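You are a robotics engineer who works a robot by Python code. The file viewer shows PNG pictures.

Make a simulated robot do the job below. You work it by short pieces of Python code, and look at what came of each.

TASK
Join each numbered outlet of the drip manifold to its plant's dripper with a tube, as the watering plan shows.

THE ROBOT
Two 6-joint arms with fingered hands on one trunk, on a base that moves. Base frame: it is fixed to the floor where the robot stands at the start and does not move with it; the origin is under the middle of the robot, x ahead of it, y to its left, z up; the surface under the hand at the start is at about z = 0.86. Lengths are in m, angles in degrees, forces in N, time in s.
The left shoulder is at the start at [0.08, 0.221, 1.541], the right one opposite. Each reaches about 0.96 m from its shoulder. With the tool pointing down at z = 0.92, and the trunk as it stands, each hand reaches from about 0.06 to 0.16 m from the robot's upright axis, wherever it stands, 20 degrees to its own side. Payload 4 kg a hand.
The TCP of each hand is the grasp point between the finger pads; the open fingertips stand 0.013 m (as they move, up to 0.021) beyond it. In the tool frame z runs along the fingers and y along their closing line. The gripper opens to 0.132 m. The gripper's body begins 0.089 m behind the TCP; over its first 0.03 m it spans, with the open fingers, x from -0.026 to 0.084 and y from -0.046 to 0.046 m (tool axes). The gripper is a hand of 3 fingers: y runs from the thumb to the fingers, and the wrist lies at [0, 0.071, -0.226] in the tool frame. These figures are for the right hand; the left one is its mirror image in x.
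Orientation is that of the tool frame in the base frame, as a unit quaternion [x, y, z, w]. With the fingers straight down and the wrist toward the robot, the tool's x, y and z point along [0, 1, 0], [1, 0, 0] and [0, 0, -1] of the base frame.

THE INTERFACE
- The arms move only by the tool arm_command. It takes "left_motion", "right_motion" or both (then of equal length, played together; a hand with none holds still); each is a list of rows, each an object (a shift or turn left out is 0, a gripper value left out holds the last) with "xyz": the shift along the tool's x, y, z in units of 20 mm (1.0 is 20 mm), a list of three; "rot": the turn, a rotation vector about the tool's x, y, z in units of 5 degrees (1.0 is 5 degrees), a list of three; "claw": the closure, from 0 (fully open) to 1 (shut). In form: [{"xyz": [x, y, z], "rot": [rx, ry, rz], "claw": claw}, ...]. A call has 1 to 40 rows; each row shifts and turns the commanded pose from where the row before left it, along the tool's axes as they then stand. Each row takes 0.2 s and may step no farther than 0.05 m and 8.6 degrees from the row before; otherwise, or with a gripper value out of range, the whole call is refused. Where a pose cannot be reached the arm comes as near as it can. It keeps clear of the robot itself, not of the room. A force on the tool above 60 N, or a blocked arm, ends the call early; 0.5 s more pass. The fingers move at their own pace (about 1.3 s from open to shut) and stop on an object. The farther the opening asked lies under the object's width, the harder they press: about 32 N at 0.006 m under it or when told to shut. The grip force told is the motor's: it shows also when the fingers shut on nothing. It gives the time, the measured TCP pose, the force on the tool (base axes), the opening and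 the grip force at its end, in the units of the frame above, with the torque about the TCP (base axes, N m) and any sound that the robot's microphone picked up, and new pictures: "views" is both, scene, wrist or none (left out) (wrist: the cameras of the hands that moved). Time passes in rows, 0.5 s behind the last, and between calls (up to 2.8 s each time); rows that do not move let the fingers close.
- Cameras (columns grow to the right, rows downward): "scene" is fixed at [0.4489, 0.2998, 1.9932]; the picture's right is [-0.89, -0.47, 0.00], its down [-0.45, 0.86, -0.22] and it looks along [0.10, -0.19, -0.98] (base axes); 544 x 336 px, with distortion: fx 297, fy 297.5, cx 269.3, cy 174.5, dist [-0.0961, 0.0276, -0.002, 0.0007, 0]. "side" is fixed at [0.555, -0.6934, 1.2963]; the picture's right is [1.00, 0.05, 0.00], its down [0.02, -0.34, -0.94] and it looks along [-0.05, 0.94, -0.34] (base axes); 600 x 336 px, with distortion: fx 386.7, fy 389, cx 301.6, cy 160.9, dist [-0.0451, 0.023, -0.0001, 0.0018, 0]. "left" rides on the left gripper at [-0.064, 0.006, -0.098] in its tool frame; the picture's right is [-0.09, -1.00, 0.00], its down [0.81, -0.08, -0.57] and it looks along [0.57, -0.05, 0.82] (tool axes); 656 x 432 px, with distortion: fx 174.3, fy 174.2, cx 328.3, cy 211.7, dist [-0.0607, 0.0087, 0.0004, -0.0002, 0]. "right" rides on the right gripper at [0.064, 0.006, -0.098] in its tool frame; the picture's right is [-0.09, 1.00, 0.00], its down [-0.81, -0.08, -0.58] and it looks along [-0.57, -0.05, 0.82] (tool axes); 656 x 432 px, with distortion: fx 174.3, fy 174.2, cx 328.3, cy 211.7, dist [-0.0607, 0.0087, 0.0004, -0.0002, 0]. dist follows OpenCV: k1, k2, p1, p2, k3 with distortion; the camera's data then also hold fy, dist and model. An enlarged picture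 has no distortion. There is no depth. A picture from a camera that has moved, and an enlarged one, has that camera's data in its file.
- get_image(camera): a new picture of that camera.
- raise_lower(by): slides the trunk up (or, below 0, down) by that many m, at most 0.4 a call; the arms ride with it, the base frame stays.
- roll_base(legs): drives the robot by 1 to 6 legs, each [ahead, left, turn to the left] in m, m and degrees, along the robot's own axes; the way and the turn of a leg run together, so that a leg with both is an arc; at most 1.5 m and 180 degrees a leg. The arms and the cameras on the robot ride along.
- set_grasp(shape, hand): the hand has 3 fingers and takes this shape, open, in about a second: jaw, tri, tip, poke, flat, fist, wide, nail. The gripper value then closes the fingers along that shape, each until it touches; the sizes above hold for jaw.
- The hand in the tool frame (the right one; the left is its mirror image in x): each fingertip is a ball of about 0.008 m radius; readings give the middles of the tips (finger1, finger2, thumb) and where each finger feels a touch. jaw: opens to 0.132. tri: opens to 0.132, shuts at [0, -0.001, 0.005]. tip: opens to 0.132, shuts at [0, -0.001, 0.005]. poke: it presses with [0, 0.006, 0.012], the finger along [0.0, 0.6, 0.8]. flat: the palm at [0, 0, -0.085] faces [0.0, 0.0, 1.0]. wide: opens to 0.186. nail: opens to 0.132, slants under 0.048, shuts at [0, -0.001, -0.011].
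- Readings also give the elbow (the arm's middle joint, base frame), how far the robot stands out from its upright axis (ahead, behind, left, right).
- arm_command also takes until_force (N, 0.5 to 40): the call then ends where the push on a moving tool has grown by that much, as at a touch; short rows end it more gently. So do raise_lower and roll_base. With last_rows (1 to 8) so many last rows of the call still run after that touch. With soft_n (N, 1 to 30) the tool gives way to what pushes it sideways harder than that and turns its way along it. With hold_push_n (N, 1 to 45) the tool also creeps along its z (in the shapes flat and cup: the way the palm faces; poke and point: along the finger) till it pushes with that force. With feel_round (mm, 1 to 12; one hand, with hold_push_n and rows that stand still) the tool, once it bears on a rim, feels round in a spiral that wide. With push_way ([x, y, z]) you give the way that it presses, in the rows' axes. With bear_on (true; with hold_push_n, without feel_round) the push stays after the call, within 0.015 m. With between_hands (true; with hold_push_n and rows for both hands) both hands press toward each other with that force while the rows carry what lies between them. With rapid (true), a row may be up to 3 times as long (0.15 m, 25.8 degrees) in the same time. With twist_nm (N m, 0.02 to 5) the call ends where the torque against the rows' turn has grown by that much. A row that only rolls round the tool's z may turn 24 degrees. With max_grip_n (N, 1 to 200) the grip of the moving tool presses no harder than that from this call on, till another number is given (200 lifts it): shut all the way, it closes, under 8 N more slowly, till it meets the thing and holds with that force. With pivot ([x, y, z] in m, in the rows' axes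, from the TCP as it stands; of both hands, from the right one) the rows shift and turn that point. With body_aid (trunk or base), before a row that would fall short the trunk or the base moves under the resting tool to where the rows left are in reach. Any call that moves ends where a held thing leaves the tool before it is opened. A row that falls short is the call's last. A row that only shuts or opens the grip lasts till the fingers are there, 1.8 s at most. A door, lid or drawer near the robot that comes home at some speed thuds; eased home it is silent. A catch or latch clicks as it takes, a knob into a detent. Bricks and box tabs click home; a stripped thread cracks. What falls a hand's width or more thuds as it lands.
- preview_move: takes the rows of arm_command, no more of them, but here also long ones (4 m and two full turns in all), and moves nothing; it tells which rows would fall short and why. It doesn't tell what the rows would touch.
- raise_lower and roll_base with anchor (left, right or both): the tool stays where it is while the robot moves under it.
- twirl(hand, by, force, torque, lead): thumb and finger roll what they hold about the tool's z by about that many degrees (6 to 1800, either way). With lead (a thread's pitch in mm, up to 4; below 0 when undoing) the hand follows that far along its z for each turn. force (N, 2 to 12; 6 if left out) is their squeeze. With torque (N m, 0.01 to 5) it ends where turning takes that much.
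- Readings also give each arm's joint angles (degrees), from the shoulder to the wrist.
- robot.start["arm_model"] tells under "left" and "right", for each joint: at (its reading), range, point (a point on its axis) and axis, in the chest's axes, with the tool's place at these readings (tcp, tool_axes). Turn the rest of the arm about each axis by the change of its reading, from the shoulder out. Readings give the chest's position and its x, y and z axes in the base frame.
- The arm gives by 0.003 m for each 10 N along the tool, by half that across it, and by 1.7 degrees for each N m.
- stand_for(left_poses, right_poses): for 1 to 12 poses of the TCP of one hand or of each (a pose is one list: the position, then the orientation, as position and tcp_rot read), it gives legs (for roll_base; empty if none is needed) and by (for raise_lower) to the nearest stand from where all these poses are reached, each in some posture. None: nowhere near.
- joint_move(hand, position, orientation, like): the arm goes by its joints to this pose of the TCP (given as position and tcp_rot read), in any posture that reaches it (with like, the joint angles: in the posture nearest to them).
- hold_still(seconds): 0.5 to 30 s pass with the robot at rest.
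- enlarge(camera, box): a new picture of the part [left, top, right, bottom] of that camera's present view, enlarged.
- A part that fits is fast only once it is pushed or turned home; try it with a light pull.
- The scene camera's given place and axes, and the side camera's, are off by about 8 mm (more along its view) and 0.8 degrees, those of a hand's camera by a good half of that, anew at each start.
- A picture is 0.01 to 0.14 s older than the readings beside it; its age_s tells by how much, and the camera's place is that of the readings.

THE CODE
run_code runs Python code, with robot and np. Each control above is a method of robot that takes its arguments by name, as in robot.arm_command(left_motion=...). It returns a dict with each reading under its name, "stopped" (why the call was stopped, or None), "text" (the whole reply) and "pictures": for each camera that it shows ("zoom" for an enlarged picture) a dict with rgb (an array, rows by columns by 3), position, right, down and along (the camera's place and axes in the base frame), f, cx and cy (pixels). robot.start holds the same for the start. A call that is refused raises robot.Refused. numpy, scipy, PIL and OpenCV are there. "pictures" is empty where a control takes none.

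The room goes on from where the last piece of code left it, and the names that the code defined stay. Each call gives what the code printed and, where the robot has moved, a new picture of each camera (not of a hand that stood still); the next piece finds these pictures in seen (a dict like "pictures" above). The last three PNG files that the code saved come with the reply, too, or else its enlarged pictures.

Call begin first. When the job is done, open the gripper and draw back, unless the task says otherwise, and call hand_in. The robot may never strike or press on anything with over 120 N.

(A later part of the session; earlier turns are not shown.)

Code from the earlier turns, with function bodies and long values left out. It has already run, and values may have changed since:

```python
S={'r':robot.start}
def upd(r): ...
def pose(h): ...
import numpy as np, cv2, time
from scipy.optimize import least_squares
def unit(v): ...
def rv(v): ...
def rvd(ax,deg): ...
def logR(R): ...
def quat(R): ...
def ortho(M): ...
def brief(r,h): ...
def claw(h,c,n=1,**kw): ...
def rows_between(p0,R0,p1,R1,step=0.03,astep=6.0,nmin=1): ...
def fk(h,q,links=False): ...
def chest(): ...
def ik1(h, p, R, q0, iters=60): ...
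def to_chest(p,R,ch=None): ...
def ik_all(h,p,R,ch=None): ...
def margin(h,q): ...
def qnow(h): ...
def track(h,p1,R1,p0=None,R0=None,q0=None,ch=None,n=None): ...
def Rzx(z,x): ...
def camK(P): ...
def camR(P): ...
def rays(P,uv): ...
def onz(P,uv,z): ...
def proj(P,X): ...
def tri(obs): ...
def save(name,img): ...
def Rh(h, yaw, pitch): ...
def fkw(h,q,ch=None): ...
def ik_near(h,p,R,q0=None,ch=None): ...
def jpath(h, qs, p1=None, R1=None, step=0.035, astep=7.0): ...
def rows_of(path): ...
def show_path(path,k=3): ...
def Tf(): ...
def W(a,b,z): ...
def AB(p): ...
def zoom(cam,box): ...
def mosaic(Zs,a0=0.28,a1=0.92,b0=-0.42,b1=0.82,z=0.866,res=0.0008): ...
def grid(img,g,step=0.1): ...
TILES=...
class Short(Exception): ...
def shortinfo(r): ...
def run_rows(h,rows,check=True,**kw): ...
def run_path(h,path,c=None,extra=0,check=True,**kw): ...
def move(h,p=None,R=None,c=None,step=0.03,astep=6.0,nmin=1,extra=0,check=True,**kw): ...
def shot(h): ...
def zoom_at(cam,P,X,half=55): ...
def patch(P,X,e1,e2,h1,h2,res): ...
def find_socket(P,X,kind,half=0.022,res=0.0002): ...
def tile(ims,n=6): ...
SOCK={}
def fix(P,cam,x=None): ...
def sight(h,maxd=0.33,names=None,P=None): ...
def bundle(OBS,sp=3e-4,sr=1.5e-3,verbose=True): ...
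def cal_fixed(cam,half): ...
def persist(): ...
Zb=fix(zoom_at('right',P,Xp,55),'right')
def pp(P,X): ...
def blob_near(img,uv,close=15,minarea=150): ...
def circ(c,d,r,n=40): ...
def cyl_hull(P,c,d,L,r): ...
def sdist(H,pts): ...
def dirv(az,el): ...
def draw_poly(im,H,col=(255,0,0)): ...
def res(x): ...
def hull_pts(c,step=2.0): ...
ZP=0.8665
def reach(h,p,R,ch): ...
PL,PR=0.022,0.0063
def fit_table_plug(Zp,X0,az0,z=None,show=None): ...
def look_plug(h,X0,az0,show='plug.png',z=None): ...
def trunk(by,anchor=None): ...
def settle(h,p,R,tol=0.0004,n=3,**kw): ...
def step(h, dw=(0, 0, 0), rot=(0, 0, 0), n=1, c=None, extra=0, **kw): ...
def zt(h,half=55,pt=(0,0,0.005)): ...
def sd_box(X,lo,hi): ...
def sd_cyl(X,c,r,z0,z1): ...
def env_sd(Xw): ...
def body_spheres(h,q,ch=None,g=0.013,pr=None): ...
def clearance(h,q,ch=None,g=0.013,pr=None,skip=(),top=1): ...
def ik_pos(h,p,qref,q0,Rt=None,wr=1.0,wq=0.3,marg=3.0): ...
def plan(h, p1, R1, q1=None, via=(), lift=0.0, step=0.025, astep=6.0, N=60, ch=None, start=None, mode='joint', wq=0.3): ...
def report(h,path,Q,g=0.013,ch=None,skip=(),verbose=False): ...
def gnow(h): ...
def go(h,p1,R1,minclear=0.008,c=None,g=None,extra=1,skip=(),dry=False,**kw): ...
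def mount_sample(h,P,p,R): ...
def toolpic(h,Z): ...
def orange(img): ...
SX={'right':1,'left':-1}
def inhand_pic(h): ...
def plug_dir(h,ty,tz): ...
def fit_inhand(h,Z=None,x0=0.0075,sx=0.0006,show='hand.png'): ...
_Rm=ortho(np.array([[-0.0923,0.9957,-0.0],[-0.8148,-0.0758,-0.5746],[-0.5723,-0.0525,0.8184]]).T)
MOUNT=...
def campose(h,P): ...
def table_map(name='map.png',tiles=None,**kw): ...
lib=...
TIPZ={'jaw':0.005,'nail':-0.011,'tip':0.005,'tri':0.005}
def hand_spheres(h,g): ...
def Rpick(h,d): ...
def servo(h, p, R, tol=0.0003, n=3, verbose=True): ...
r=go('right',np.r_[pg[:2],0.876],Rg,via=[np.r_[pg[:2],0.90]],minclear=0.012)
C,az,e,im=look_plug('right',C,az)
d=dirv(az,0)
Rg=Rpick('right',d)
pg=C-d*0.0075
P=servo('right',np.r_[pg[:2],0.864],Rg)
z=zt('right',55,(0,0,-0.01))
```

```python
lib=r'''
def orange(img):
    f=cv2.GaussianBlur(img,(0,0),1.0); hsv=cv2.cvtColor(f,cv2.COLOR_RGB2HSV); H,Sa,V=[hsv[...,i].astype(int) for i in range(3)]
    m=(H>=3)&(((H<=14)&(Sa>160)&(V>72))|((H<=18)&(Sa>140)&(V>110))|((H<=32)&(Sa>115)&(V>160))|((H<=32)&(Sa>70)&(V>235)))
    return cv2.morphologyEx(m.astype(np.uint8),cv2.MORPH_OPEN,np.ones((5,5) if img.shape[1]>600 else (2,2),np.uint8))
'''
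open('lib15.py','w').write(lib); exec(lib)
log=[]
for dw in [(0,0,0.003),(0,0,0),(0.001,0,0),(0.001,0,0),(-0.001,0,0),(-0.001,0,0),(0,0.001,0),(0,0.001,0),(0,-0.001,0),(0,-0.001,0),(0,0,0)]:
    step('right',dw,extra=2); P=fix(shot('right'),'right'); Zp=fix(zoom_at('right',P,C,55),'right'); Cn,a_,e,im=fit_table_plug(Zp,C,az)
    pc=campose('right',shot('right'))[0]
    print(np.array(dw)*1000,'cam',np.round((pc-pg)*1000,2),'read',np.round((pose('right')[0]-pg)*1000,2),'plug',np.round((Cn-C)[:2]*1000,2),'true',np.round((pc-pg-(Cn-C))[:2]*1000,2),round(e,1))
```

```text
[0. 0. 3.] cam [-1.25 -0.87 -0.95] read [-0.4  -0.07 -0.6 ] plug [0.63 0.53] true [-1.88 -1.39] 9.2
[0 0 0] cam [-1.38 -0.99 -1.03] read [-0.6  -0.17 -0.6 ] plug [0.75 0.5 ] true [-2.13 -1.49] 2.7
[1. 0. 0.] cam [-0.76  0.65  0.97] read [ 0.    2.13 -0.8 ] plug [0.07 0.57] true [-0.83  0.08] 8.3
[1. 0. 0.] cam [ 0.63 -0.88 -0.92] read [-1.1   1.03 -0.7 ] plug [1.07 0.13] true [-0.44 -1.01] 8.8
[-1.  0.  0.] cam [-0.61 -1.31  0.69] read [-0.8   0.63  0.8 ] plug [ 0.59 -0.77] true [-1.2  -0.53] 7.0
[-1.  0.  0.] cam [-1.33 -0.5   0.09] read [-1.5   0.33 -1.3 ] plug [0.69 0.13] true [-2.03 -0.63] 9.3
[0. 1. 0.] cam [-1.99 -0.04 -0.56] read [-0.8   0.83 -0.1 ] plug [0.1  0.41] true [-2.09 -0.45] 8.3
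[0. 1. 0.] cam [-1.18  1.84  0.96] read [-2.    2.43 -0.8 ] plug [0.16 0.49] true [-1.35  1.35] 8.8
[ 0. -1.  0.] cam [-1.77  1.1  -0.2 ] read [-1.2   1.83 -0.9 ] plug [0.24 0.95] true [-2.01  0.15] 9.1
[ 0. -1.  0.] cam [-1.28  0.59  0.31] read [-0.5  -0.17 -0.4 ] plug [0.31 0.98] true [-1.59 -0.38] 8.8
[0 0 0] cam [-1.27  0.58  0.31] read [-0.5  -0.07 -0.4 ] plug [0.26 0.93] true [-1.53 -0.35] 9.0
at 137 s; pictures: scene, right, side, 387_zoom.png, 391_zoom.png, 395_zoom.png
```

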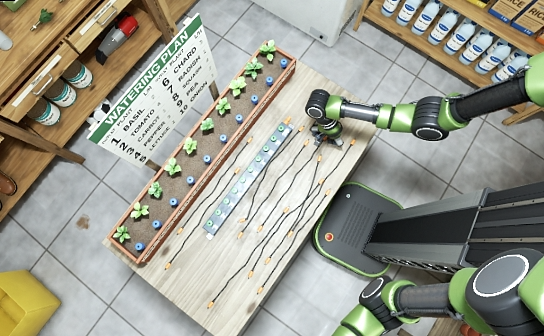

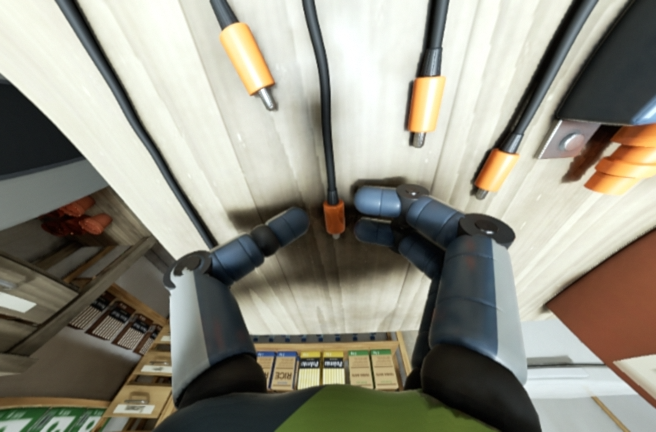

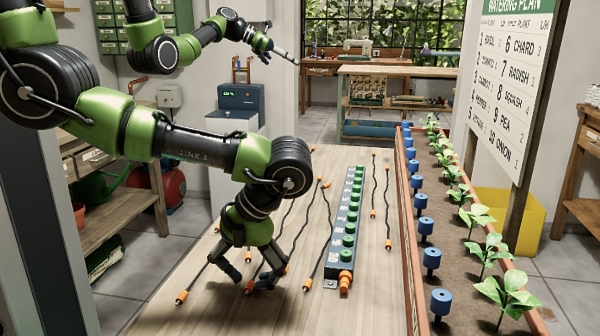

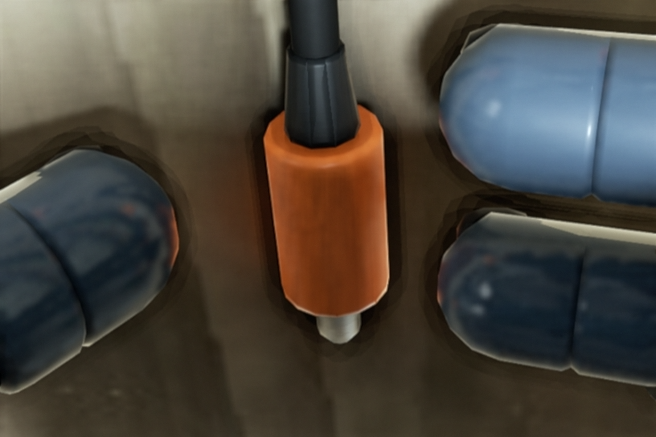

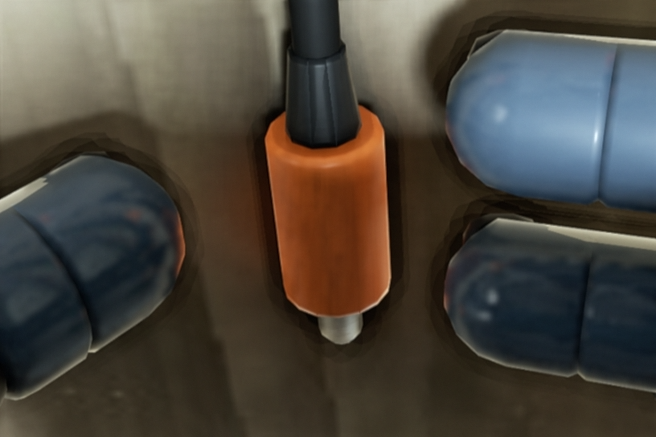

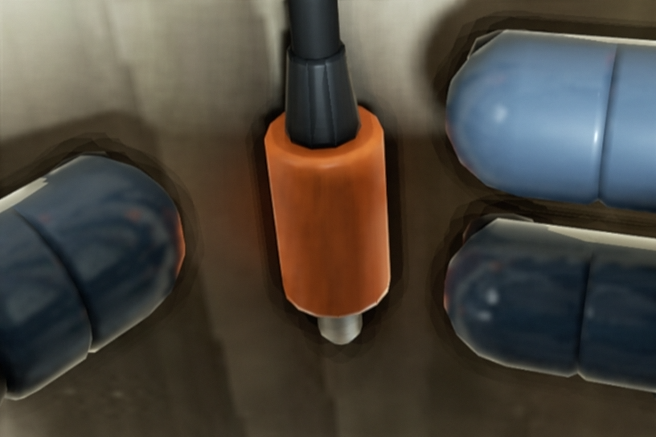

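```python
lib=r'''
def blob_near(img,uv,close=15,minarea=150):
    f=cv2.GaussianBlur(img,(0,0),1.0); hsv=cv2.cvtColor(f,cv2.COLOR_RGB2HSV); f=f.astype(float)
    m0=cv2.morphologyEx(orange(img),cv2.MORPH_CLOSE,np.ones((close,close),np.uint8))
    def pick(m):
        cs,_=cv2.findContours(m,cv2.RETR_EXTERNAL,cv2.CHAIN_APPROX_NONE); cs=[c for c in cs if cv2.contourArea(c)>minarea]
        return max(cs,key=lambda c:cv2.pointPolygonTest(c,(float(uv[0]),float(uv[1])),True)) if cs else None
    c=pick(m0)
    if c is None: return None
    reg=np.zeros(m0.shape,np.uint8); cv2.drawContours(reg,[c],-1,1,-1)
    rb=f[...,0]-f[...,2]; thr=0.5*np.median(rb[reg>0]); k=max(3,close//2*2+1)
    m=((rb>thr)&(hsv[...,0]>=2)&(hsv[...,0]<=32)&(hsv[...,1]>60)&(cv2.dilate(reg,np.ones((k,k),np.uint8))>0)).astype(np.uint8)
    m=cv2.morphologyEx(m,cv2.MORPH_OPEN,np.ones((3,3),np.uint8)); m=cv2.morphologyEx(m,cv2.MORPH_CLOSE,np.ones((close,close),np.uint8))
    c2=pick(m)
    return (c if c2 is None else c2)[:,0].astype(float)
'''
open('lib16.py','w').write(lib); exec(lib)
Cn,a_,e,im=look_plug('right',C,az); print(e)
r=step('right',[0.0016,0.0003,0],extra=1)
r=step('right',[0,0,-0.012],n=12,until_force=3); brief(r,'right')
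r=upd(robot.arm_command(right_motion=[{'claw':1.0}]*10,max_grip_n=5,hold_push_n=3)); brief(r,'right'); print(r['right_fingertips'])
z=zt('right',55,(0,0,-0.01)); save('a.png',z['rgb'])
r=step('right',[0,0,0.008],extra=2); brief(r,'right'); print(r['right_fingertips'])
z=zt('right',55,(0,0,-0.01)); save('b.png',z['rgb'])
```

```text
7.113264961950123
t 140.2 stop stopped in row 11 (right hand): the force on the tool changed by as much as was asked; the commanded pose now lies on the row's line, as far along as the tool got right p [0.435, -0.1427, 0.8592] F [-0.6, -0.5, 3.1] T [0.0, 0.04, 0.0] gap 0.0264 gf 0.0 q [-8.9, 11.6, 0.0, 61.5, 11.8, -111.6, 17.3]
    right_touch [None, None, [-0.0006, -0.0214, -0.0013]]
t 143.2 stop None right p [0.435, -0.1435, 0.8585] F [-1.3, -0.7, 2.2] T [-0.04, 0.01, 0.02] gap 0.0067 gf 5.3 q [-8.8, 11.6, 0.0, 61.4, 11.7, -111.4, 17.3]
    right_touch [[0.011, 0.0043, -0.0095], [-0.0106, 0.0066, -0.0097], [-0.0011, -0.006, -0.0098]]
[[0.0115, 0.0109, -0.011], [-0.0122, 0.0122, -0.0095], [0.0007, -0.0113, -0.012]]
t 143.9 stop None right p [0.4344, -0.1435, 0.8641] F [-0.6, 0.5, 0.1] T [0.0, 0.01, -0.01] gap 0.0063 gf 4.9 q [-8.9, 10.9, 0.0, 63.5, 11.9, -112.7, 17.6]
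    right_touch [[0.0111, 0.0062, -0.0092], [-0.0105, 0.0067, -0.0088], [-0.0001, -0.0056, -0.0102]]
[[0.0115, 0.0109, -0.011], [-0.0122, 0.0122, -0.0095], [0.0007, -0.0113, -0.012]]
at 144 s; pictures: scene, right, side, plug.png, a.png, b.png
```

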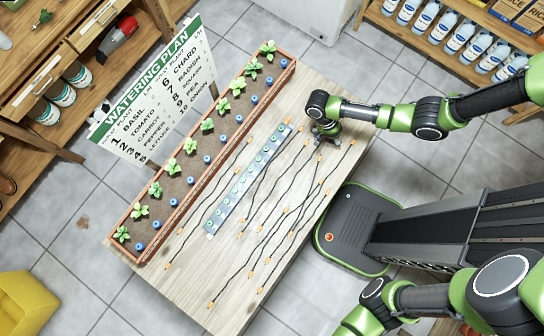

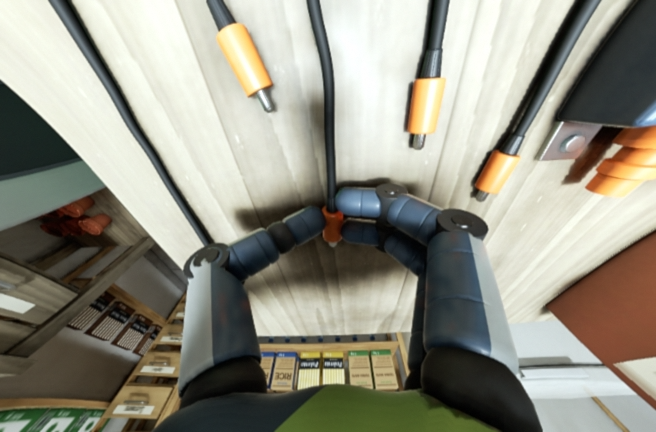

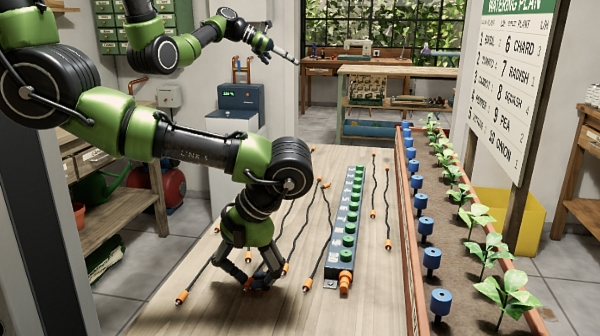

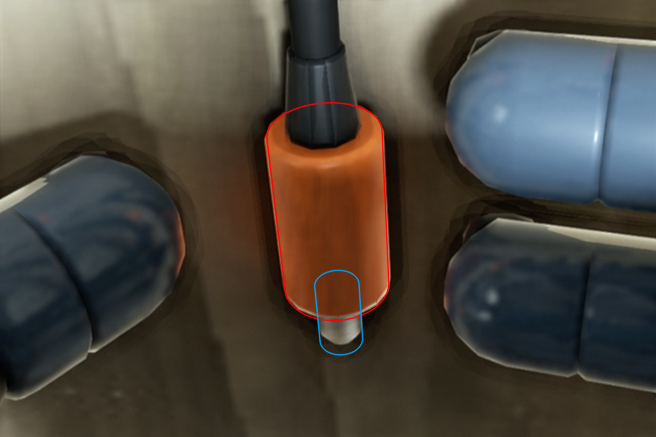

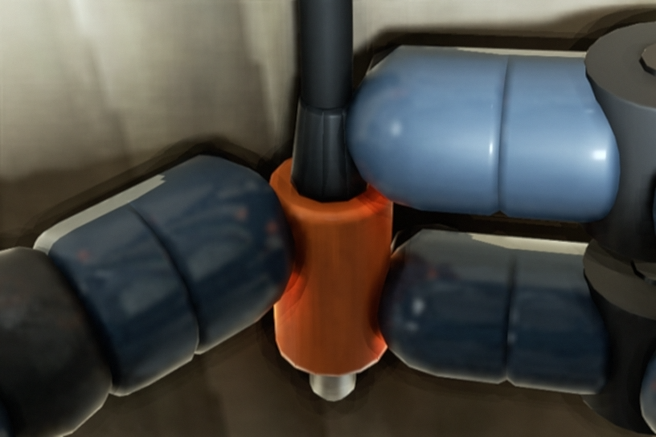

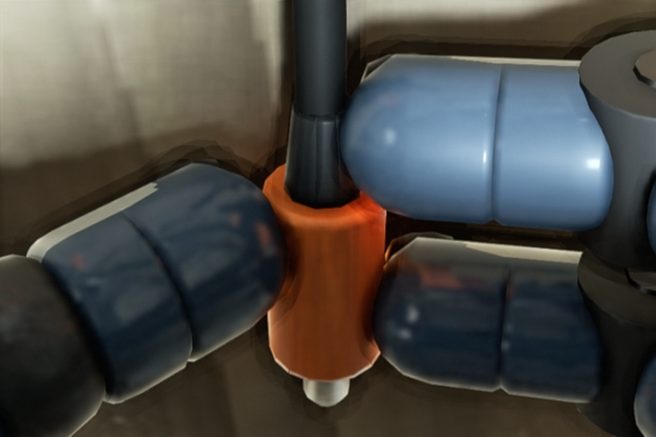

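```python
ims=[]
for gN in (5,8,11,15,20):
    r=upd(robot.arm_command(right_motion=[{'claw':1.0}]*15,max_grip_n=gN)); print(gN,r['stopped'],r['right_finger_gap'],r['right_finger_force'],r.get('right_touch'),r['right_fingertips'])
    P=toolpic('right',shot('right')); z=toolpic('right',zoom_at('right',P,np.array([-0.005,0,-0.01]),55)); ims.append(z['rgb'][:,150:500])
    if r['stopped']: break
save('a.png',tile(ims,5))
```

```text
5 None 0.0063 5.0 [[0.0107, 0.0054, -0.0089], [-0.0115, 0.0066, -0.0088], [0.0001, -0.0053, -0.0097]] [[0.0115, 0.0109, -0.011], [-0.0122, 0.0122, -0.0095], [0.0007, -0.0113, -0.012]]
8 None 0.0058 8.1 [[0.0107, 0.0056, -0.0092], [-0.0113, 0.0062, -0.0088], [0.0008, -0.0042, -0.0105]] [[0.0115, 0.0109, -0.011], [-0.0122, 0.0122, -0.0095], [0.0, -0.0112, -0.0111]]
11 None 0.0058 10.6 [[0.0112, 0.005, -0.0088], [-0.0116, 0.0058, -0.0085], [-0.0004, -0.0044, -0.0109]] [[0.0115, 0.0109, -0.011], [-0.0122, 0.0122, -0.0095], [0.0001, -0.0112, -0.0131]]
15 None 0.006 15.1 [[0.0109, 0.0048, -0.0093], [-0.0112, 0.0074, -0.009], [0.0002, -0.0048, -0.0103]] [[0.0115, 0.0109, -0.011], [-0.0122, 0.0122, -0.0095], [-0.0009, -0.01, -0.0136]]
20 None 0.0063 19.9 [[0.0114, 0.0053, -0.0091], [-0.0116, 0.0065, -0.009], [-0.0002, -0.0039, -0.0102]] [[0.0115, 0.0109, -0.011], [-0.0122, 0.0122, -0.0095], [-0.0005, -0.0106, -0.0138]]
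at 159 s; pictures: scene, side, a.png
```

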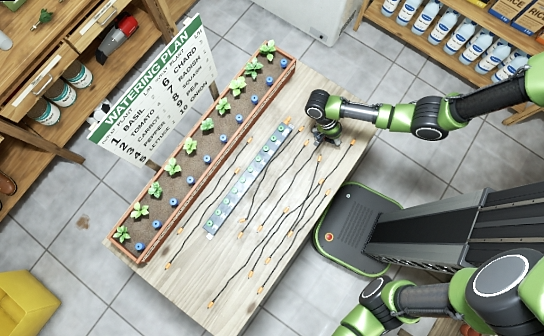

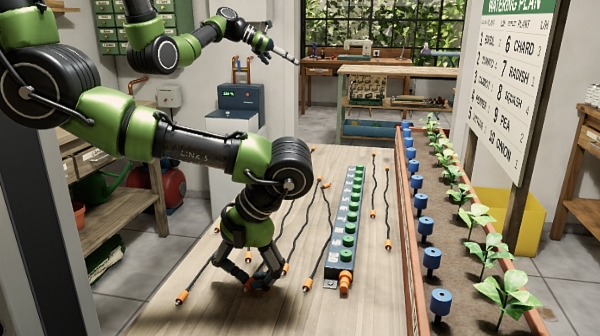

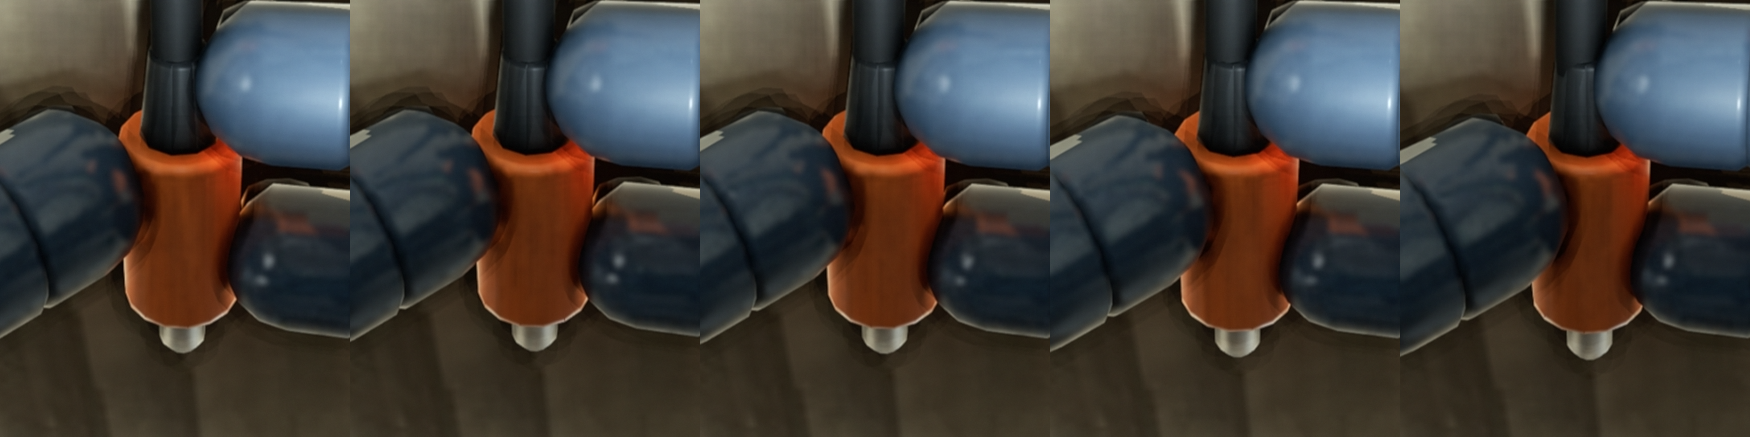

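```python
src=open('lib12.py').read()
src=src[src.index('def inhand_pic'):].replace('np.array([-0.008*SX[h],0,0.007])',"np.array([-0.010*SX[h],0,HZ(h)])").replace('c0=np.array([-x0*SX[h],0,0.007])','c0=np.array([-x0*SX[h],0,HZ(h)])').replace('(x[2]-0.007)/0.002','(x[2]-HZ(h))/0.002')
src="def HZ(h): return TIPZ[S['r'][h+'_shape']]+0.002\n"+src
open('lib17.py','w').write(src); exec(src)
r=claw('right',1.0,n=3,max_grip_n=10)
r=go('right',W(0.53,0.02,0.99),Rh('right',15,40),via=[pose('right')[0]+[0.005,0.01,0.03]],step=0.02,astep=5); brief(r,'right')
r=trunk(-0.14,'right'); brief(r,'right')
c_h,d_h=fit_inhand('right')
```

```text
rows 20 start (0.0049, 'table', 'tip') min (0.013, 'table', 'tip') at 1 end (0.0947, 'manifold', 'dj') margin 3 q [-10 -11  96  58 -55  44]
t 165.8 stop None right p [0.5278, -0.0541, 0.9907] F [0.0, -0.1, -0.6] T [0.0, 0.0, 0.04] gap 0.0056 gf 10.0 q [-9.9, -11.1, 0.0, 96.0, 57.4, -55.5, 43.9]
    right_touch [[0.0116, 0.0045, -0.0069], [-0.0112, 0.0065, -0.009], [-0.0008, -0.0044, -0.0106]]
t 168.4 stop None right p [0.5283, -0.0544, 0.9922] F [-0.2, 0.2, 0.3] T [-0.01, 0.0, 0.05] gap 0.0056 gf 9.4 q [-10.0, -10.9, 0.0, 119.1, 47.7, -69.7, 64.6]
    right_touch [[0.0113, 0.0044, -0.0071], [-0.0109, 0.0062, -0.0096], [-0.001, -0.0054, -0.0099]]
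in hand: centre mm [-6.81  0.52 -7.69] tilt y,z deg [-4.4 -1.9] tip [-26.94  -1.02  -8.36] cost 18.8
at 169 s; pictures: scene, right, left, side, hand.png
```

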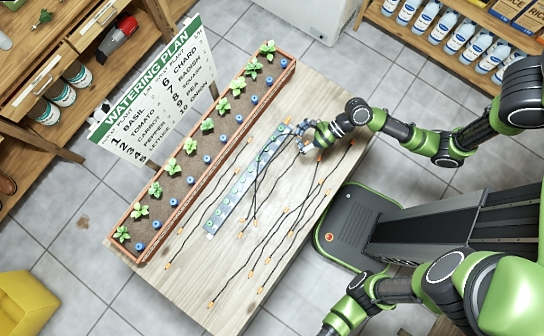

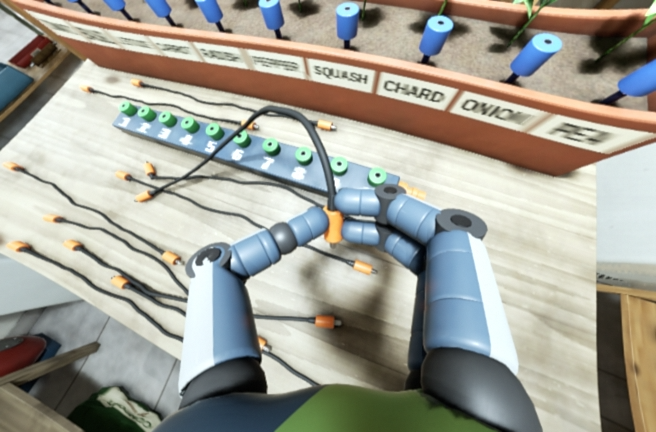

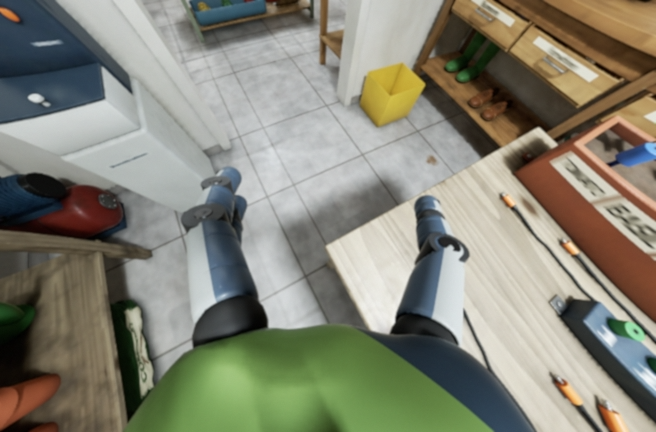

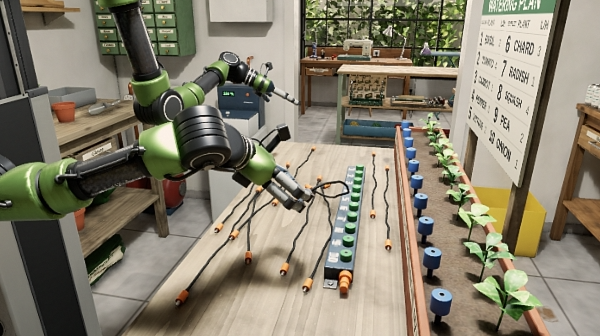

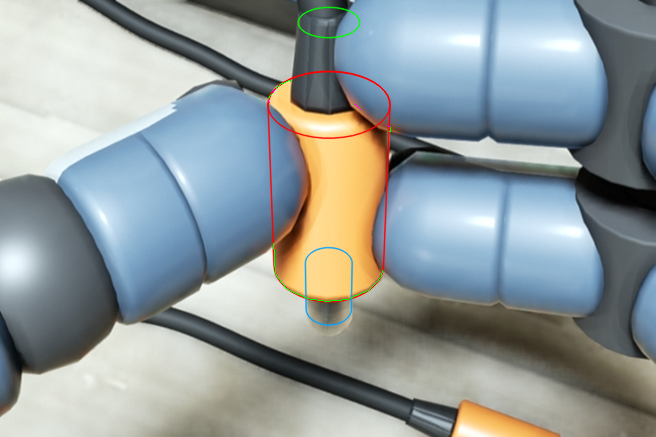

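```python
lib=r'''
GEO=dict(r=0.0064,L=0.022,rr=0.0040)
def model_edges(P,c,d,geo):
    r,L,rr=geo['r'],geo['L'],geo['rr']; v=np.array(P['position'])-c; n1=unit(v-d*(v@d)); n2=np.cross(d,n1)
    dist=np.linalg.norm(v-d*(v@d)); a0=np.arccos(r/dist); X=[];T=[];lab=[]
    behind=(v@d)<-L/2
    for th in np.radians(np.linspace(-70,70,29)):
        X.append(c+d*L/2+r*(n1*np.cos(th)+n2*np.sin(th))); T.append(d); lab.append(0)
    for sg in (1,-1):
        for s in np.linspace(-L/2+0.0015,L/2-0.0007,20):
            o=n1*np.cos(a0)+sg*n2*np.sin(a0); X.append(c+d*s+r*o); T.append(o); lab.append(1)
    for th in np.radians(np.linspace(-75,75,21)):
        o=n1*np.cos(th)+n2*np.sin(th); X.append(c-d*L/2+rr*o); T.append(-o if behind else -d); lab.append(2)
    return np.array(X),np.array(T),np.array(lab)
def edge_normals(P,X,T,lab):
    uv=pp(P,X); N=np.zeros_like(uv); o=pp(P,X+T*0.0005)-uv
    groups=[np.arange(0,29),np.arange(29,49),np.arange(49,69),np.arange(69,90)]
    for g in groups:
        t=np.gradient(uv[g],axis=0); n=np.c_[t[:,1],-t[:,0]]; n/=np.linalg.norm(n,axis=1)[:,None]
        if (n*o[g]).sum()<0: n=-n
        N[g]=n
    return uv,N
def edge_fit(P,pose_of,x0,xs,prior=None,balls=(),searches=(14,7,4),geo=None):
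    f=P['rgb'].astype(np.float32); ch=cv2.GaussianBlur((f[...,0]-f[...,2])/(f[...,0]+40),(0,0),0.9); x=np.array(x0,float)
    def unpack(x):
        o=pose_of(x); return o if len(o)==3 else (*o,geo or GEO)
    for sr in searches:
        X,T,lab=model_edges(P,*unpack(x)); uv,N=edge_normals(P,X,T,lab); t=np.arange(-sr,sr+0.01,0.25)
        G=(uv[:,None]+N[:,None]*t[None,:,None]).astype(np.float32); pr=cv2.remap(ch,G[...,0],G[...,1],cv2.INTER_LINEAR); gr=-np.gradient(pr,axis=1)*4
        k=gr.argmax(1); gm=gr.max(1); w=np.clip(gr-0.6*gm[:,None],0,None)*(np.abs(np.arange(len(t))[None]-k[:,None])<10)
        off=(w*t).sum(1)/(w.sum(1)+1e-9); E=uv+N*off[:,None]; ok=(gm>0.03)&(k>0)&(k<len(t)-1)
        for b,rb in balls:
            dd=unit(b-P['position']); R_=rays(P,E); ok&=np.linalg.norm(np.cross(R_,b-P['position']),axis=1)>rb
        if ok.sum()<8: return None
        def res(x):
            X,T,l=model_edges(P,*unpack(x)); e=((pp(P,X)-E)*N).sum(1)[ok]
            return np.r_[e/0.8,prior(x)] if prior else e/0.8
        s=least_squares(res,x,x_scale=xs,loss='cauchy' if sr<10 else 'soft_l1'); x=s.x
    e=s.fun[:ok.sum()]*0.8; inl=np.abs(e)<1.5
    return dict(x=x,E=E[ok],lab=lab[ok],e=e,n=[int((inl&(lab[ok]==i)).sum()) for i in range(3)],rms=float(np.sqrt(np.mean(e[inl]**2))) if inl.any() else 9,J=s.jac)
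def draw_plug(P,c,d,F=None):
    im=P['rgb'].copy(); draw_poly(im,cyl_hull(P,c,d,GEO['L'],GEO['r']))
    uv=pp(P,np.r_[circ(c+d*0.011,d,0.0027),circ(c+d*0.0183,d,0.0027),circ(c+d*0.0203,d,0.0014)]); draw_poly(im,cv2.convexHull(uv.astype(np.float32))[:,0],(0,160,255))
    draw_poly(im,pp(P,circ(c-d*0.0206,d,0.003)),(0,255,0)); draw_poly(im,pp(P,circ(c-d*0.011,d,GEO['rr'])),(0,255,0))
    if F:
        for p,e in zip(F['E'],F['e']): cv2.circle(im,(int(round(p[0])),int(round(p[1]))),1,(0,255,0) if abs(e)<1.5 else (255,0,255),-1)
    return im
'''
open('lib18.py','w').write(lib); exec(lib)
ims=[]
for Zq,C0,az0 in ((Zb,W(0.5354,-0.1253,0.8667),np.radians(-97.9)),(Zp,Cn,az)):
    F=edge_fit(Zq,lambda x:(np.r_[x[:2],C0[2]],dirv(x[2],0),dict(r=x[3],L=x[4],rr=x[5])),np.r_[C0[:2],az0,0.0064,0.022,0.004],[1e-3,1e-3,.03,1e-3,1e-3,1e-3]); print(F['x'],F['n'],F['rms'])
    ims.append(draw_plug(Zq,np.r_[F['x'][:2],C0[2]],dirv(F['x'][2],0),F))
save('a.png',tile(ims,2))
```

```text
[ 0.5127 -0.1975 -1.7117  0.0063  0.0221  0.0035] [29, 40, 21] 0.3986230508907908
[ 0.4336 -0.1497 -1.7094  0.0067  0.0214  0.0039] [18, 28, 21] 0.5252727058208005
at 169 s; pictures: a.png
```

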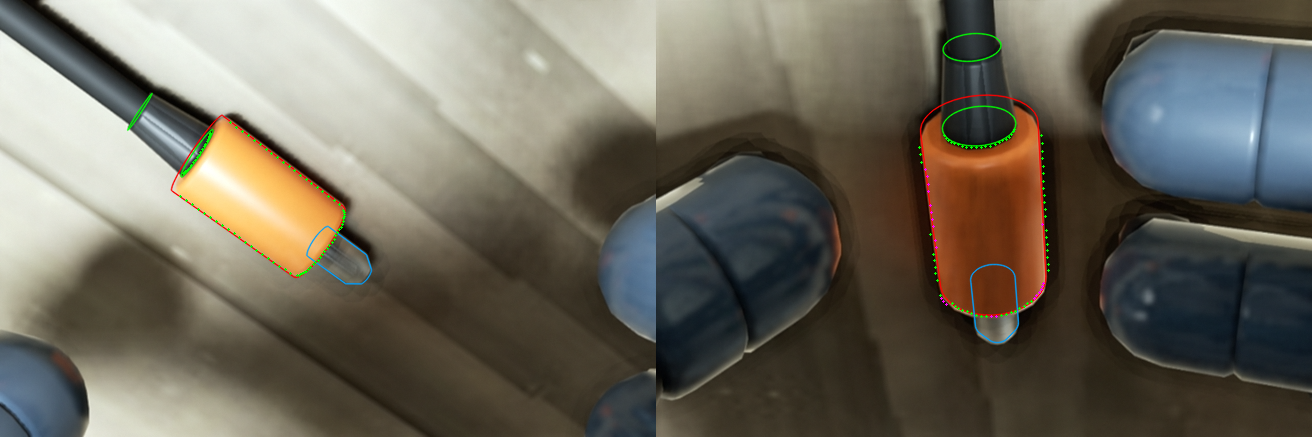

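```python
src=open('lib18.py').read().replace("(f[...,0]-f[...,2])/(f[...,0]+40)","(f[...,0]-f[...,2])/170.")
open('lib18.py','w').write(src); exec(src)
ims=[]
for Zq,C0,az0 in ((Zb,W(0.5354,-0.1253,0.8667),np.radians(-97.9)),(Zp,Cn,az)):
    F=edge_fit(Zq,lambda x:(np.r_[x[:2],C0[2]],dirv(x[2],0),dict(r=x[3],L=x[4],rr=x[5])),np.r_[C0[:2],az0,0.0064,0.022,0.004],[1e-3,1e-3,.03,1e-3,1e-3,1e-3]); print(F['x']*1000,F['n'],F['rms'])
lib=r'''
GEO=dict(r=0.0063,L=0.022,rr=0.0038)
def fit_inhand(h,Z=None,x0=0.0075,sx=0.001,show='hand.png',init=None):
    Z=inhand_pic(h) if Z is None else Z; c0=np.array([-x0*SX[h],0,HZ(h)])
    balls=[(np.array(t),0.0088) for t in S['r'][h+'_fingertips']]
    c=blob_near(Z['rgb'],pp(Z,c0)[0],close=5,minarea=300)
    if c is None: raise Short('no plug in hand')
    pts=hull_pts(c)
    s=least_squares(lambda x:np.r_[sdist(cyl_hull(Z,x[:3],plug_dir(h,x[3],x[4]),PL,PR),pts)/np.sqrt(len(pts)/25),(x[0]-c0[0])/0.001,(x[2]-c0[2])/0.003,x[3]/0.2,x[4]/0.1],np.r_[c0,0,0],x_scale=[1e-3]*3+[.03,.03],loss='soft_l1')
    F=edge_fit(Z,lambda x:(x[:3],plug_dir(h,x[3],x[4])),s.x,[1e-3]*3+[.03,.03],prior=lambda x:np.array([(x[0]-c0[0])/sx,x[3]/0.2,x[4]/0.2]),balls=balls)
    x=F['x']; d=plug_dir(h,x[3],x[4])
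    if show: save(show,draw_plug(Z,x[:3],d,F))
    print('in hand: centre mm',np.round(x[:3]*1000,2),'tilt y,z deg',np.round(np.degrees(np.arctan(x[3:5])),1),'tip',np.round((x[:3]+d*0.0203)*1000,2),F['n'],'rms %.2f'%F['rms'])
    return x[:3],d
'''
open('lib19.py','w').write(lib); exec(lib)
c_h,d_h=fit_inhand('right')
c_h,d_h=fit_inhand('right',sx=0.01)
```

```text
[  512.7747  -197.5358 -1711.1422     6.3726    21.832      3.9081] [29, 40, 21] 0.1671511566883244
[  433.5512  -150.0307 -1712.301      6.5158    21.7611     3.9939] [29, 40, 21] 0.37573569778028476
in hand: centre mm [-5.07  0.41 -9.79] tilt y,z deg [-3.2  3.6] tip [-25.29  -0.72  -8.51] [27, 4, 12] rms 0.50
in hand: centre mm [-5.52  0.4  -9.39] tilt y,z deg [-3.4  3.9] tip [-25.74  -0.81  -8.01] [26, 4, 7] rms 0.44
at 172 s; pictures: hand.png
```

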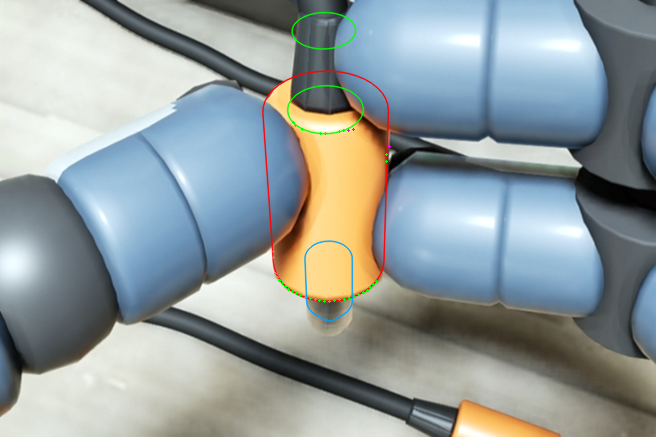

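```python
lib=r'''
GEO=dict(r=0.0064,L=0.0218,rr=0.0039)
def model_edges(P,c,d,geo):
    r,L,rr=geo['r'],geo['L'],geo['rr']; v=np.array(P['position'])-c; n1=unit(v-d*(v@d)); n2=np.cross(d,n1)
    dist=np.linalg.norm(v-d*(v@d)); a0=np.arccos(r/dist); X=[];T=[];lab=[]
    for th in np.radians(np.linspace(-80,80,29)):
        X.append(c+d*L/2+r*(n1*np.cos(th)+n2*np.sin(th))); T.append(d); lab.append(0)
    for sg in (1,-1):
        for s in np.linspace(-L/2+0.0007,L/2-0.0003,20):
            o=n1*np.cos(a0)+sg*n2*np.sin(a0); X.append(c+d*s+r*o); T.append(o); lab.append(1)
    for th in np.radians(np.linspace(-60,60,21)):
        o=n1*np.cos(th)+n2*np.sin(th); X.append(c-d*L/2+rr*o); T.append(-d); lab.append(2)
    return np.array(X),np.array(T),np.array(lab)
def edge_fit(P,pose_of,x0,xs,prior=None,balls=(),searches=(16,7,4),geo=None):
    f=P['rgb'].astype(np.float32); ch=cv2.GaussianBlur((f[...,0]-f[...,2])/170.,(0,0),0.9); ch2=cv2.GaussianBlur(f[...,0]/200.,(0,0),0.9); x=np.array(x0,float)
    def unpack(x):
        o=pose_of(x); return o if len(o)==3 else (*o,geo or GEO)
    for sr in searches:
        X,T,lab=model_edges(P,*unpack(x)); uv,N=edge_normals(P,X,T,lab); t=np.arange(-sr,sr+0.01,0.25)
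        G=(uv[:,None]+N[:,None]*t[None,:,None]).astype(np.float32)
        pr=np.where((lab==2)[:,None],cv2.remap(ch2,G[...,0],G[...,1],cv2.INTER_LINEAR),cv2.remap(ch,G[...,0],G[...,1],cv2.INTER_LINEAR)); gr=-np.gradient(pr,axis=1)*4
        k=gr.argmax(1); gm=gr.max(1); w=np.clip(gr-0.6*gm[:,None],0,None)*(np.abs(np.arange(len(t))[None]-k[:,None])<10)
        off=(w*t).sum(1)/(w.sum(1)+1e-9); E=uv+N*off[:,None]; ok=(gm>0.03)&(k>0)&(k<len(t)-1)
        R_=rays(P,E)
        for b,rb in balls: ok&=(np.linalg.norm(np.cross(R_,b-P['position']),axis=1)>rb)
        if ok.sum()<8: return None
        def res(x):
            X,T,l=model_edges(P,*unpack(x)); e=((pp(P,X)-E)*N).sum(1)[ok]
            return np.r_[e/0.8,prior(x)] if prior else e/0.8
        s=least_squares(res,x,x_scale=xs,loss='cauchy' if sr<10 else 'soft_l1'); x=s.x
    e=s.fun[:ok.sum()]*0.8; inl=np.abs(e)<1.5
    return dict(x=x,E=E[ok],lab=lab[ok],e=e,n=[int((inl&(lab[ok]==i)).sum()) for i in range(3)],rms=float(np.sqrt(np.mean(e[inl]**2))) if inl.any() else 9,J=s.jac)
'''
open('lib20.py','w').write(lib); exec(lib)
src=open('lib19.py').read().replace('GEO=dict(r=0.0063,L=0.022,rr=0.0038)','').replace('0.0088','0.008'); open('lib19.py','w').write(src); exec(src)
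c_h,d_h=fit_inhand('right')
c_h,d_h=fit_inhand('right',sx=0.01)
print(S['r']['right_touch'])
```

```text
in hand: centre mm [-7.67  0.39 -6.68] tilt y,z deg [-4.  -2.4] tip [-27.9   -1.03  -7.52] [28, 7, 1] rms 0.35
in hand: centre mm [-8.09  0.47 -5.81] tilt y,z deg [-4.6 -8.7] tip [-28.09  -1.14  -8.87] [26, 8, 13] rms 0.64
[[0.0113, 0.0044, -0.0071], [-0.0109, 0.0062, -0.0096], [-0.001, -0.0054, -0.0099]]
at 172 s; pictures: hand.png
```

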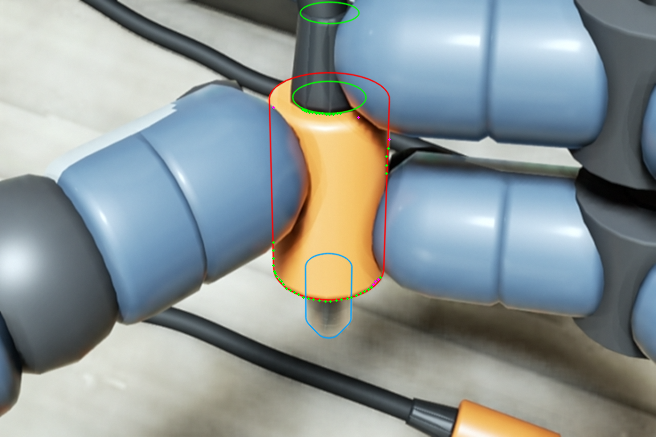

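```python
lib=r'''
def fit_inhand(h,Z=None,x0=0.0075,sx=0.0015,show='hand.png',quiet=False):
    Z=inhand_pic(h) if Z is None else Z; c0=np.array([-x0*SX[h],0,HZ(h)+0.001])
    balls=[(np.array(t),0.008) for t in S['r'][h+'_fingertips']]
    c=blob_near(Z['rgb'],pp(Z,c0)[0],close=5,minarea=300)
    if c is None: raise Short('no plug in hand')
    pts=hull_pts(c); best=None
    for tz in (0,-0.15,0.15):
        s=least_squares(lambda x:np.r_[sdist(cyl_hull(Z,x[:3],plug_dir(h,x[3],tz),PL,PR),pts)/np.sqrt(len(pts)/25),(x[0]-c0[0])/0.001,(x[2]-c0[2])/0.003,x[3]/0.2],np.r_[c0,0],x_scale=[1e-3]*3+[.03],loss='soft_l1')
        F=edge_fit(Z,lambda x:(x[:3],plug_dir(h,x[3],x[4])),np.r_[s.x,tz],[1e-3]*3+[.03,.03],prior=lambda x:np.array([(x[0]-c0[0])/sx,x[3]/0.2,x[4]/0.3]),balls=balls,searches=(22,12,7,4))
        if F is None: continue
        F['score']=sum(F['n'])+F['n'][2]-5*F['rms']
        if best is None or F['score']>best['score']: best=F
    F=best; x=F['x']; d=plug_dir(h,x[3],x[4])
    if show: save(show,draw_plug(Z,x[:3],d,F))
    if not quiet: print('in hand: centre mm',np.round(x[:3]*1000,2),'tilt y,z deg',np.round(np.degrees(np.arctan(x[3:5])),1),'tip',np.round((x[:3]+d*0.0203)*1000,2),F['n'],'rms %.2f'%F['rms'])
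    return x[:3],d
def align(a,b):
    a=unit(a);b=unit(b);v=np.cross(a,b); s=np.linalg.norm(v)
    return np.eye(3) if s<1e-9 else rv(v/s*np.arctan2(s,a@b))
def Rins(h,yaw,d_h,pitch=0):
    R=Rh(h,yaw,0); R=align(R@d_h,[0,0,-1])@R
    return rvd([-np.sin(np.radians(yaw)),np.cos(np.radians(yaw)),0],pitch)@R if pitch else R
def pins(k,R,c_h,d_h,above): return SOCK[k]+[0,0,above]-R@(c_h+d_h*0.0203)
'''
open('lib21.py','w').write(lib); exec(lib)
Ri=Rins('right',12,d_h); pi=pins('d6',Ri,c_h,d_h,0.012)
r=go('right',pi,Ri,via=[W(0.66,0.13,1.04)],step=0.02,astep=5,minclear=0.005); brief(r,'right')
c_h,d_h=fit_inhand('right')
z=zoom('side',[330,90,500,200]); save('b.png',z['rgb'])
```

```text
rows 16 start (0.0964, 'manifold', 'dj') min (0.0195, 'd6', 'tip') at 16 end (0.0195, 'd6', 'tip') margin 30 q [-20  22  56 114 -36 -35]
t 176.1 stop None right p [0.7588, 0.0675, 1.032] F [1.1, 0.4, -0.1] T [-0.03, 0.02, 0.01] gap 0.0055 gf 9.9 q [-19.9, 22.0, 0.0, 56.5, 113.8, -35.4, -35.4]
    right_touch [[0.011, 0.0046, -0.0042], [-0.0111, 0.0061, -0.0085], [-0.0017, -0.0033, -0.0099]]
in hand: centre mm [-6.51  0.52 -7.3 ] tilt y,z deg [-3.6 -8. ] tip [-26.57  -0.73 -10.12] [22, 5, 16] rms 0.42
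at 179 s; pictures: scene, right, side, hand.png, b.png
```

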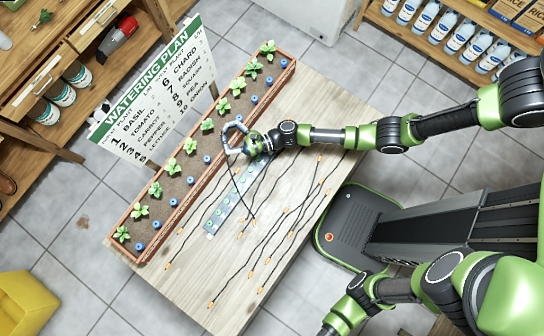

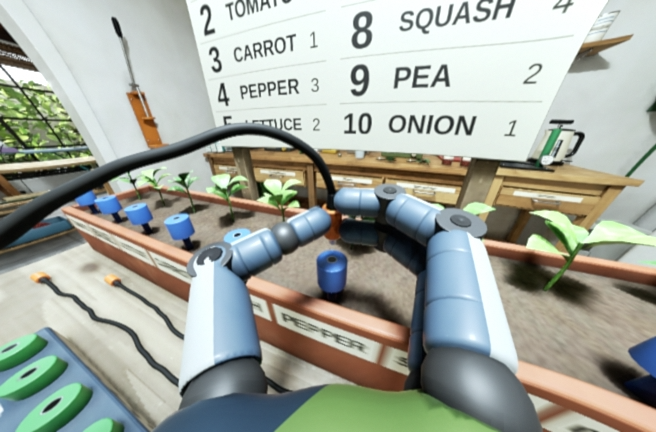

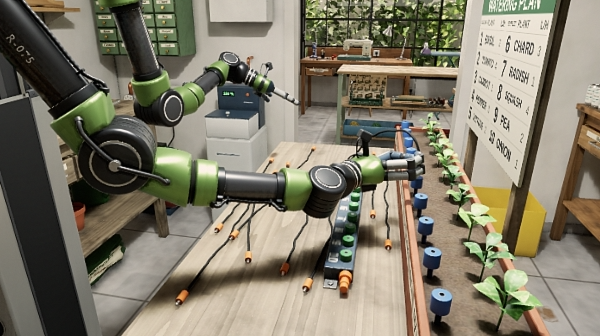

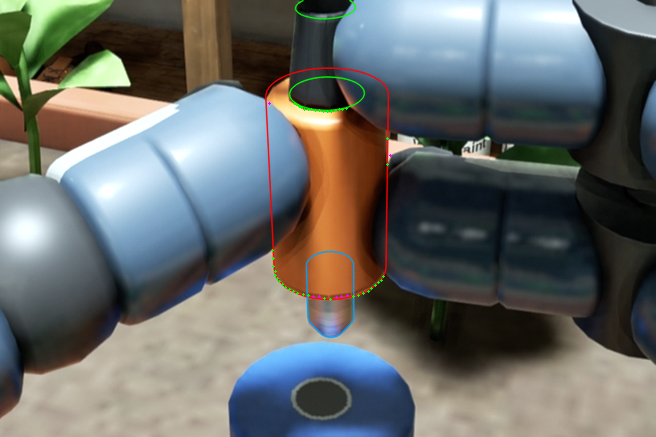

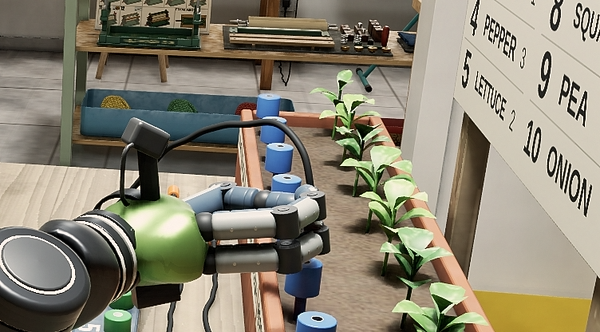

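```python
lib=r'''
def offset_to(h,k,c_h,d_h,show=None):
    P=shot(h); pc,Rc=campose(h,P); Pf=fix(P,h); tip=pc+Rc@(c_h+d_h*0.0203)
    Zf=fix(zoom_at(h,Pf,(SOCK[k]+tip)/2,55),h)
    Xf,sc,rad,rms,vis=find_socket(Zf,SOCK[k],k[0],half=0.012)
    ok=sc>10 and 0.003<rad<0.005 and rms<0.2
    if show: save(show,Zf['rgb'])
    dw=Rc@d_h
    print('  hole-tip (a,b,z) mm',np.round(AB(Xf-tip)*1000,2),'hole-known',np.round(AB(Xf-SOCK[k])[:2]*1000,2),'rad %.2f rms %.2f'%(rad*1000,rms),'ok' if ok else 'BAD','lean',np.round(np.degrees(AB(dw)[:2]),1))
    return (Xf if ok else SOCK[k])-tip,ok,Rc
def force(h): 
    r=S['r']; return np.array(r[h+'_force'])
'''
open('lib22.py','w').write(lib); exec(lib)
c_h=np.array([-0.0075,0.0005,-0.0063])
e,ok,Rc=offset_to('right','d6',c_h,d_h)
r=step('right',e+[0,0,0.005],extra=1)
e,ok,Rc=offset_to('right','d6',c_h,d_h,'a.png')
r=step('right',e+[0,0,0.002],extra=1); brief(r,'right'); z0=pose('right')[0][2]
r=step('right',[0,0,-0.008],n=8,until_force=2.5); brief(r,'right'); print(pose('right')[0][2]-z0)
c2,d2=fit_inhand('right')
```

```text
hole-tip (a,b,z) mm [  1.41   1.77 -12.7 ] hole-known [-0.98 -0.26] rad 3.96 rms 0.02 ok lean [ 1.1 -0.8]
  hole-tip (a,b,z) mm [-1.55 -0.74 -5.21] hole-known [-0.3  -0.62] rad 3.93 rms 0.02 ok lean [ 1.2 -0.7]
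t 180.3 stop None right p [0.7609, 0.0694, 1.0212] F [-0.3, 0.8, -0.8] T [0.02, -0.02, 0.01] gap 0.0047 gf 9.7 q [-20.0, 23.0, 0.0, 53.2, 116.8, -36.3, -39.0]
    right_touch [[0.0066, 0.005, -0.004], [-0.0088, 0.0067, -0.0055], [-0.0029, -0.0056, -0.0072]]
t 182.1 stop stopped in row 6 (right hand): the force on the tool changed by as much as was asked; the commanded pose now lies on the row's line, as far along as the tool got right p [0.7593, 0.0678, 1.0165] F [-0.7, 0.5, 0.9] T [0.03, -0.01, -0.03] gap 0.0046 gf 10.6 q [-20.0, 23.2, 0.0, 52.1, 117.7, -36.7, -40.1]
    right_touch [[0.0072, 0.0037, -0.0035], [-0.0079, 0.006, -0.0049], [-0.0024, -0.0054, -0.0071]]
-0.0047000000000001485
in hand: centre mm [-56.09  -3.05  46.18] tilt y,z deg [ -0.8 -29.1] tip [-73.82  -3.3   36.29] [29, 10, 0] rms 0.53
at 182 s; pictures: scene, right, side, a.png, hand.png
```

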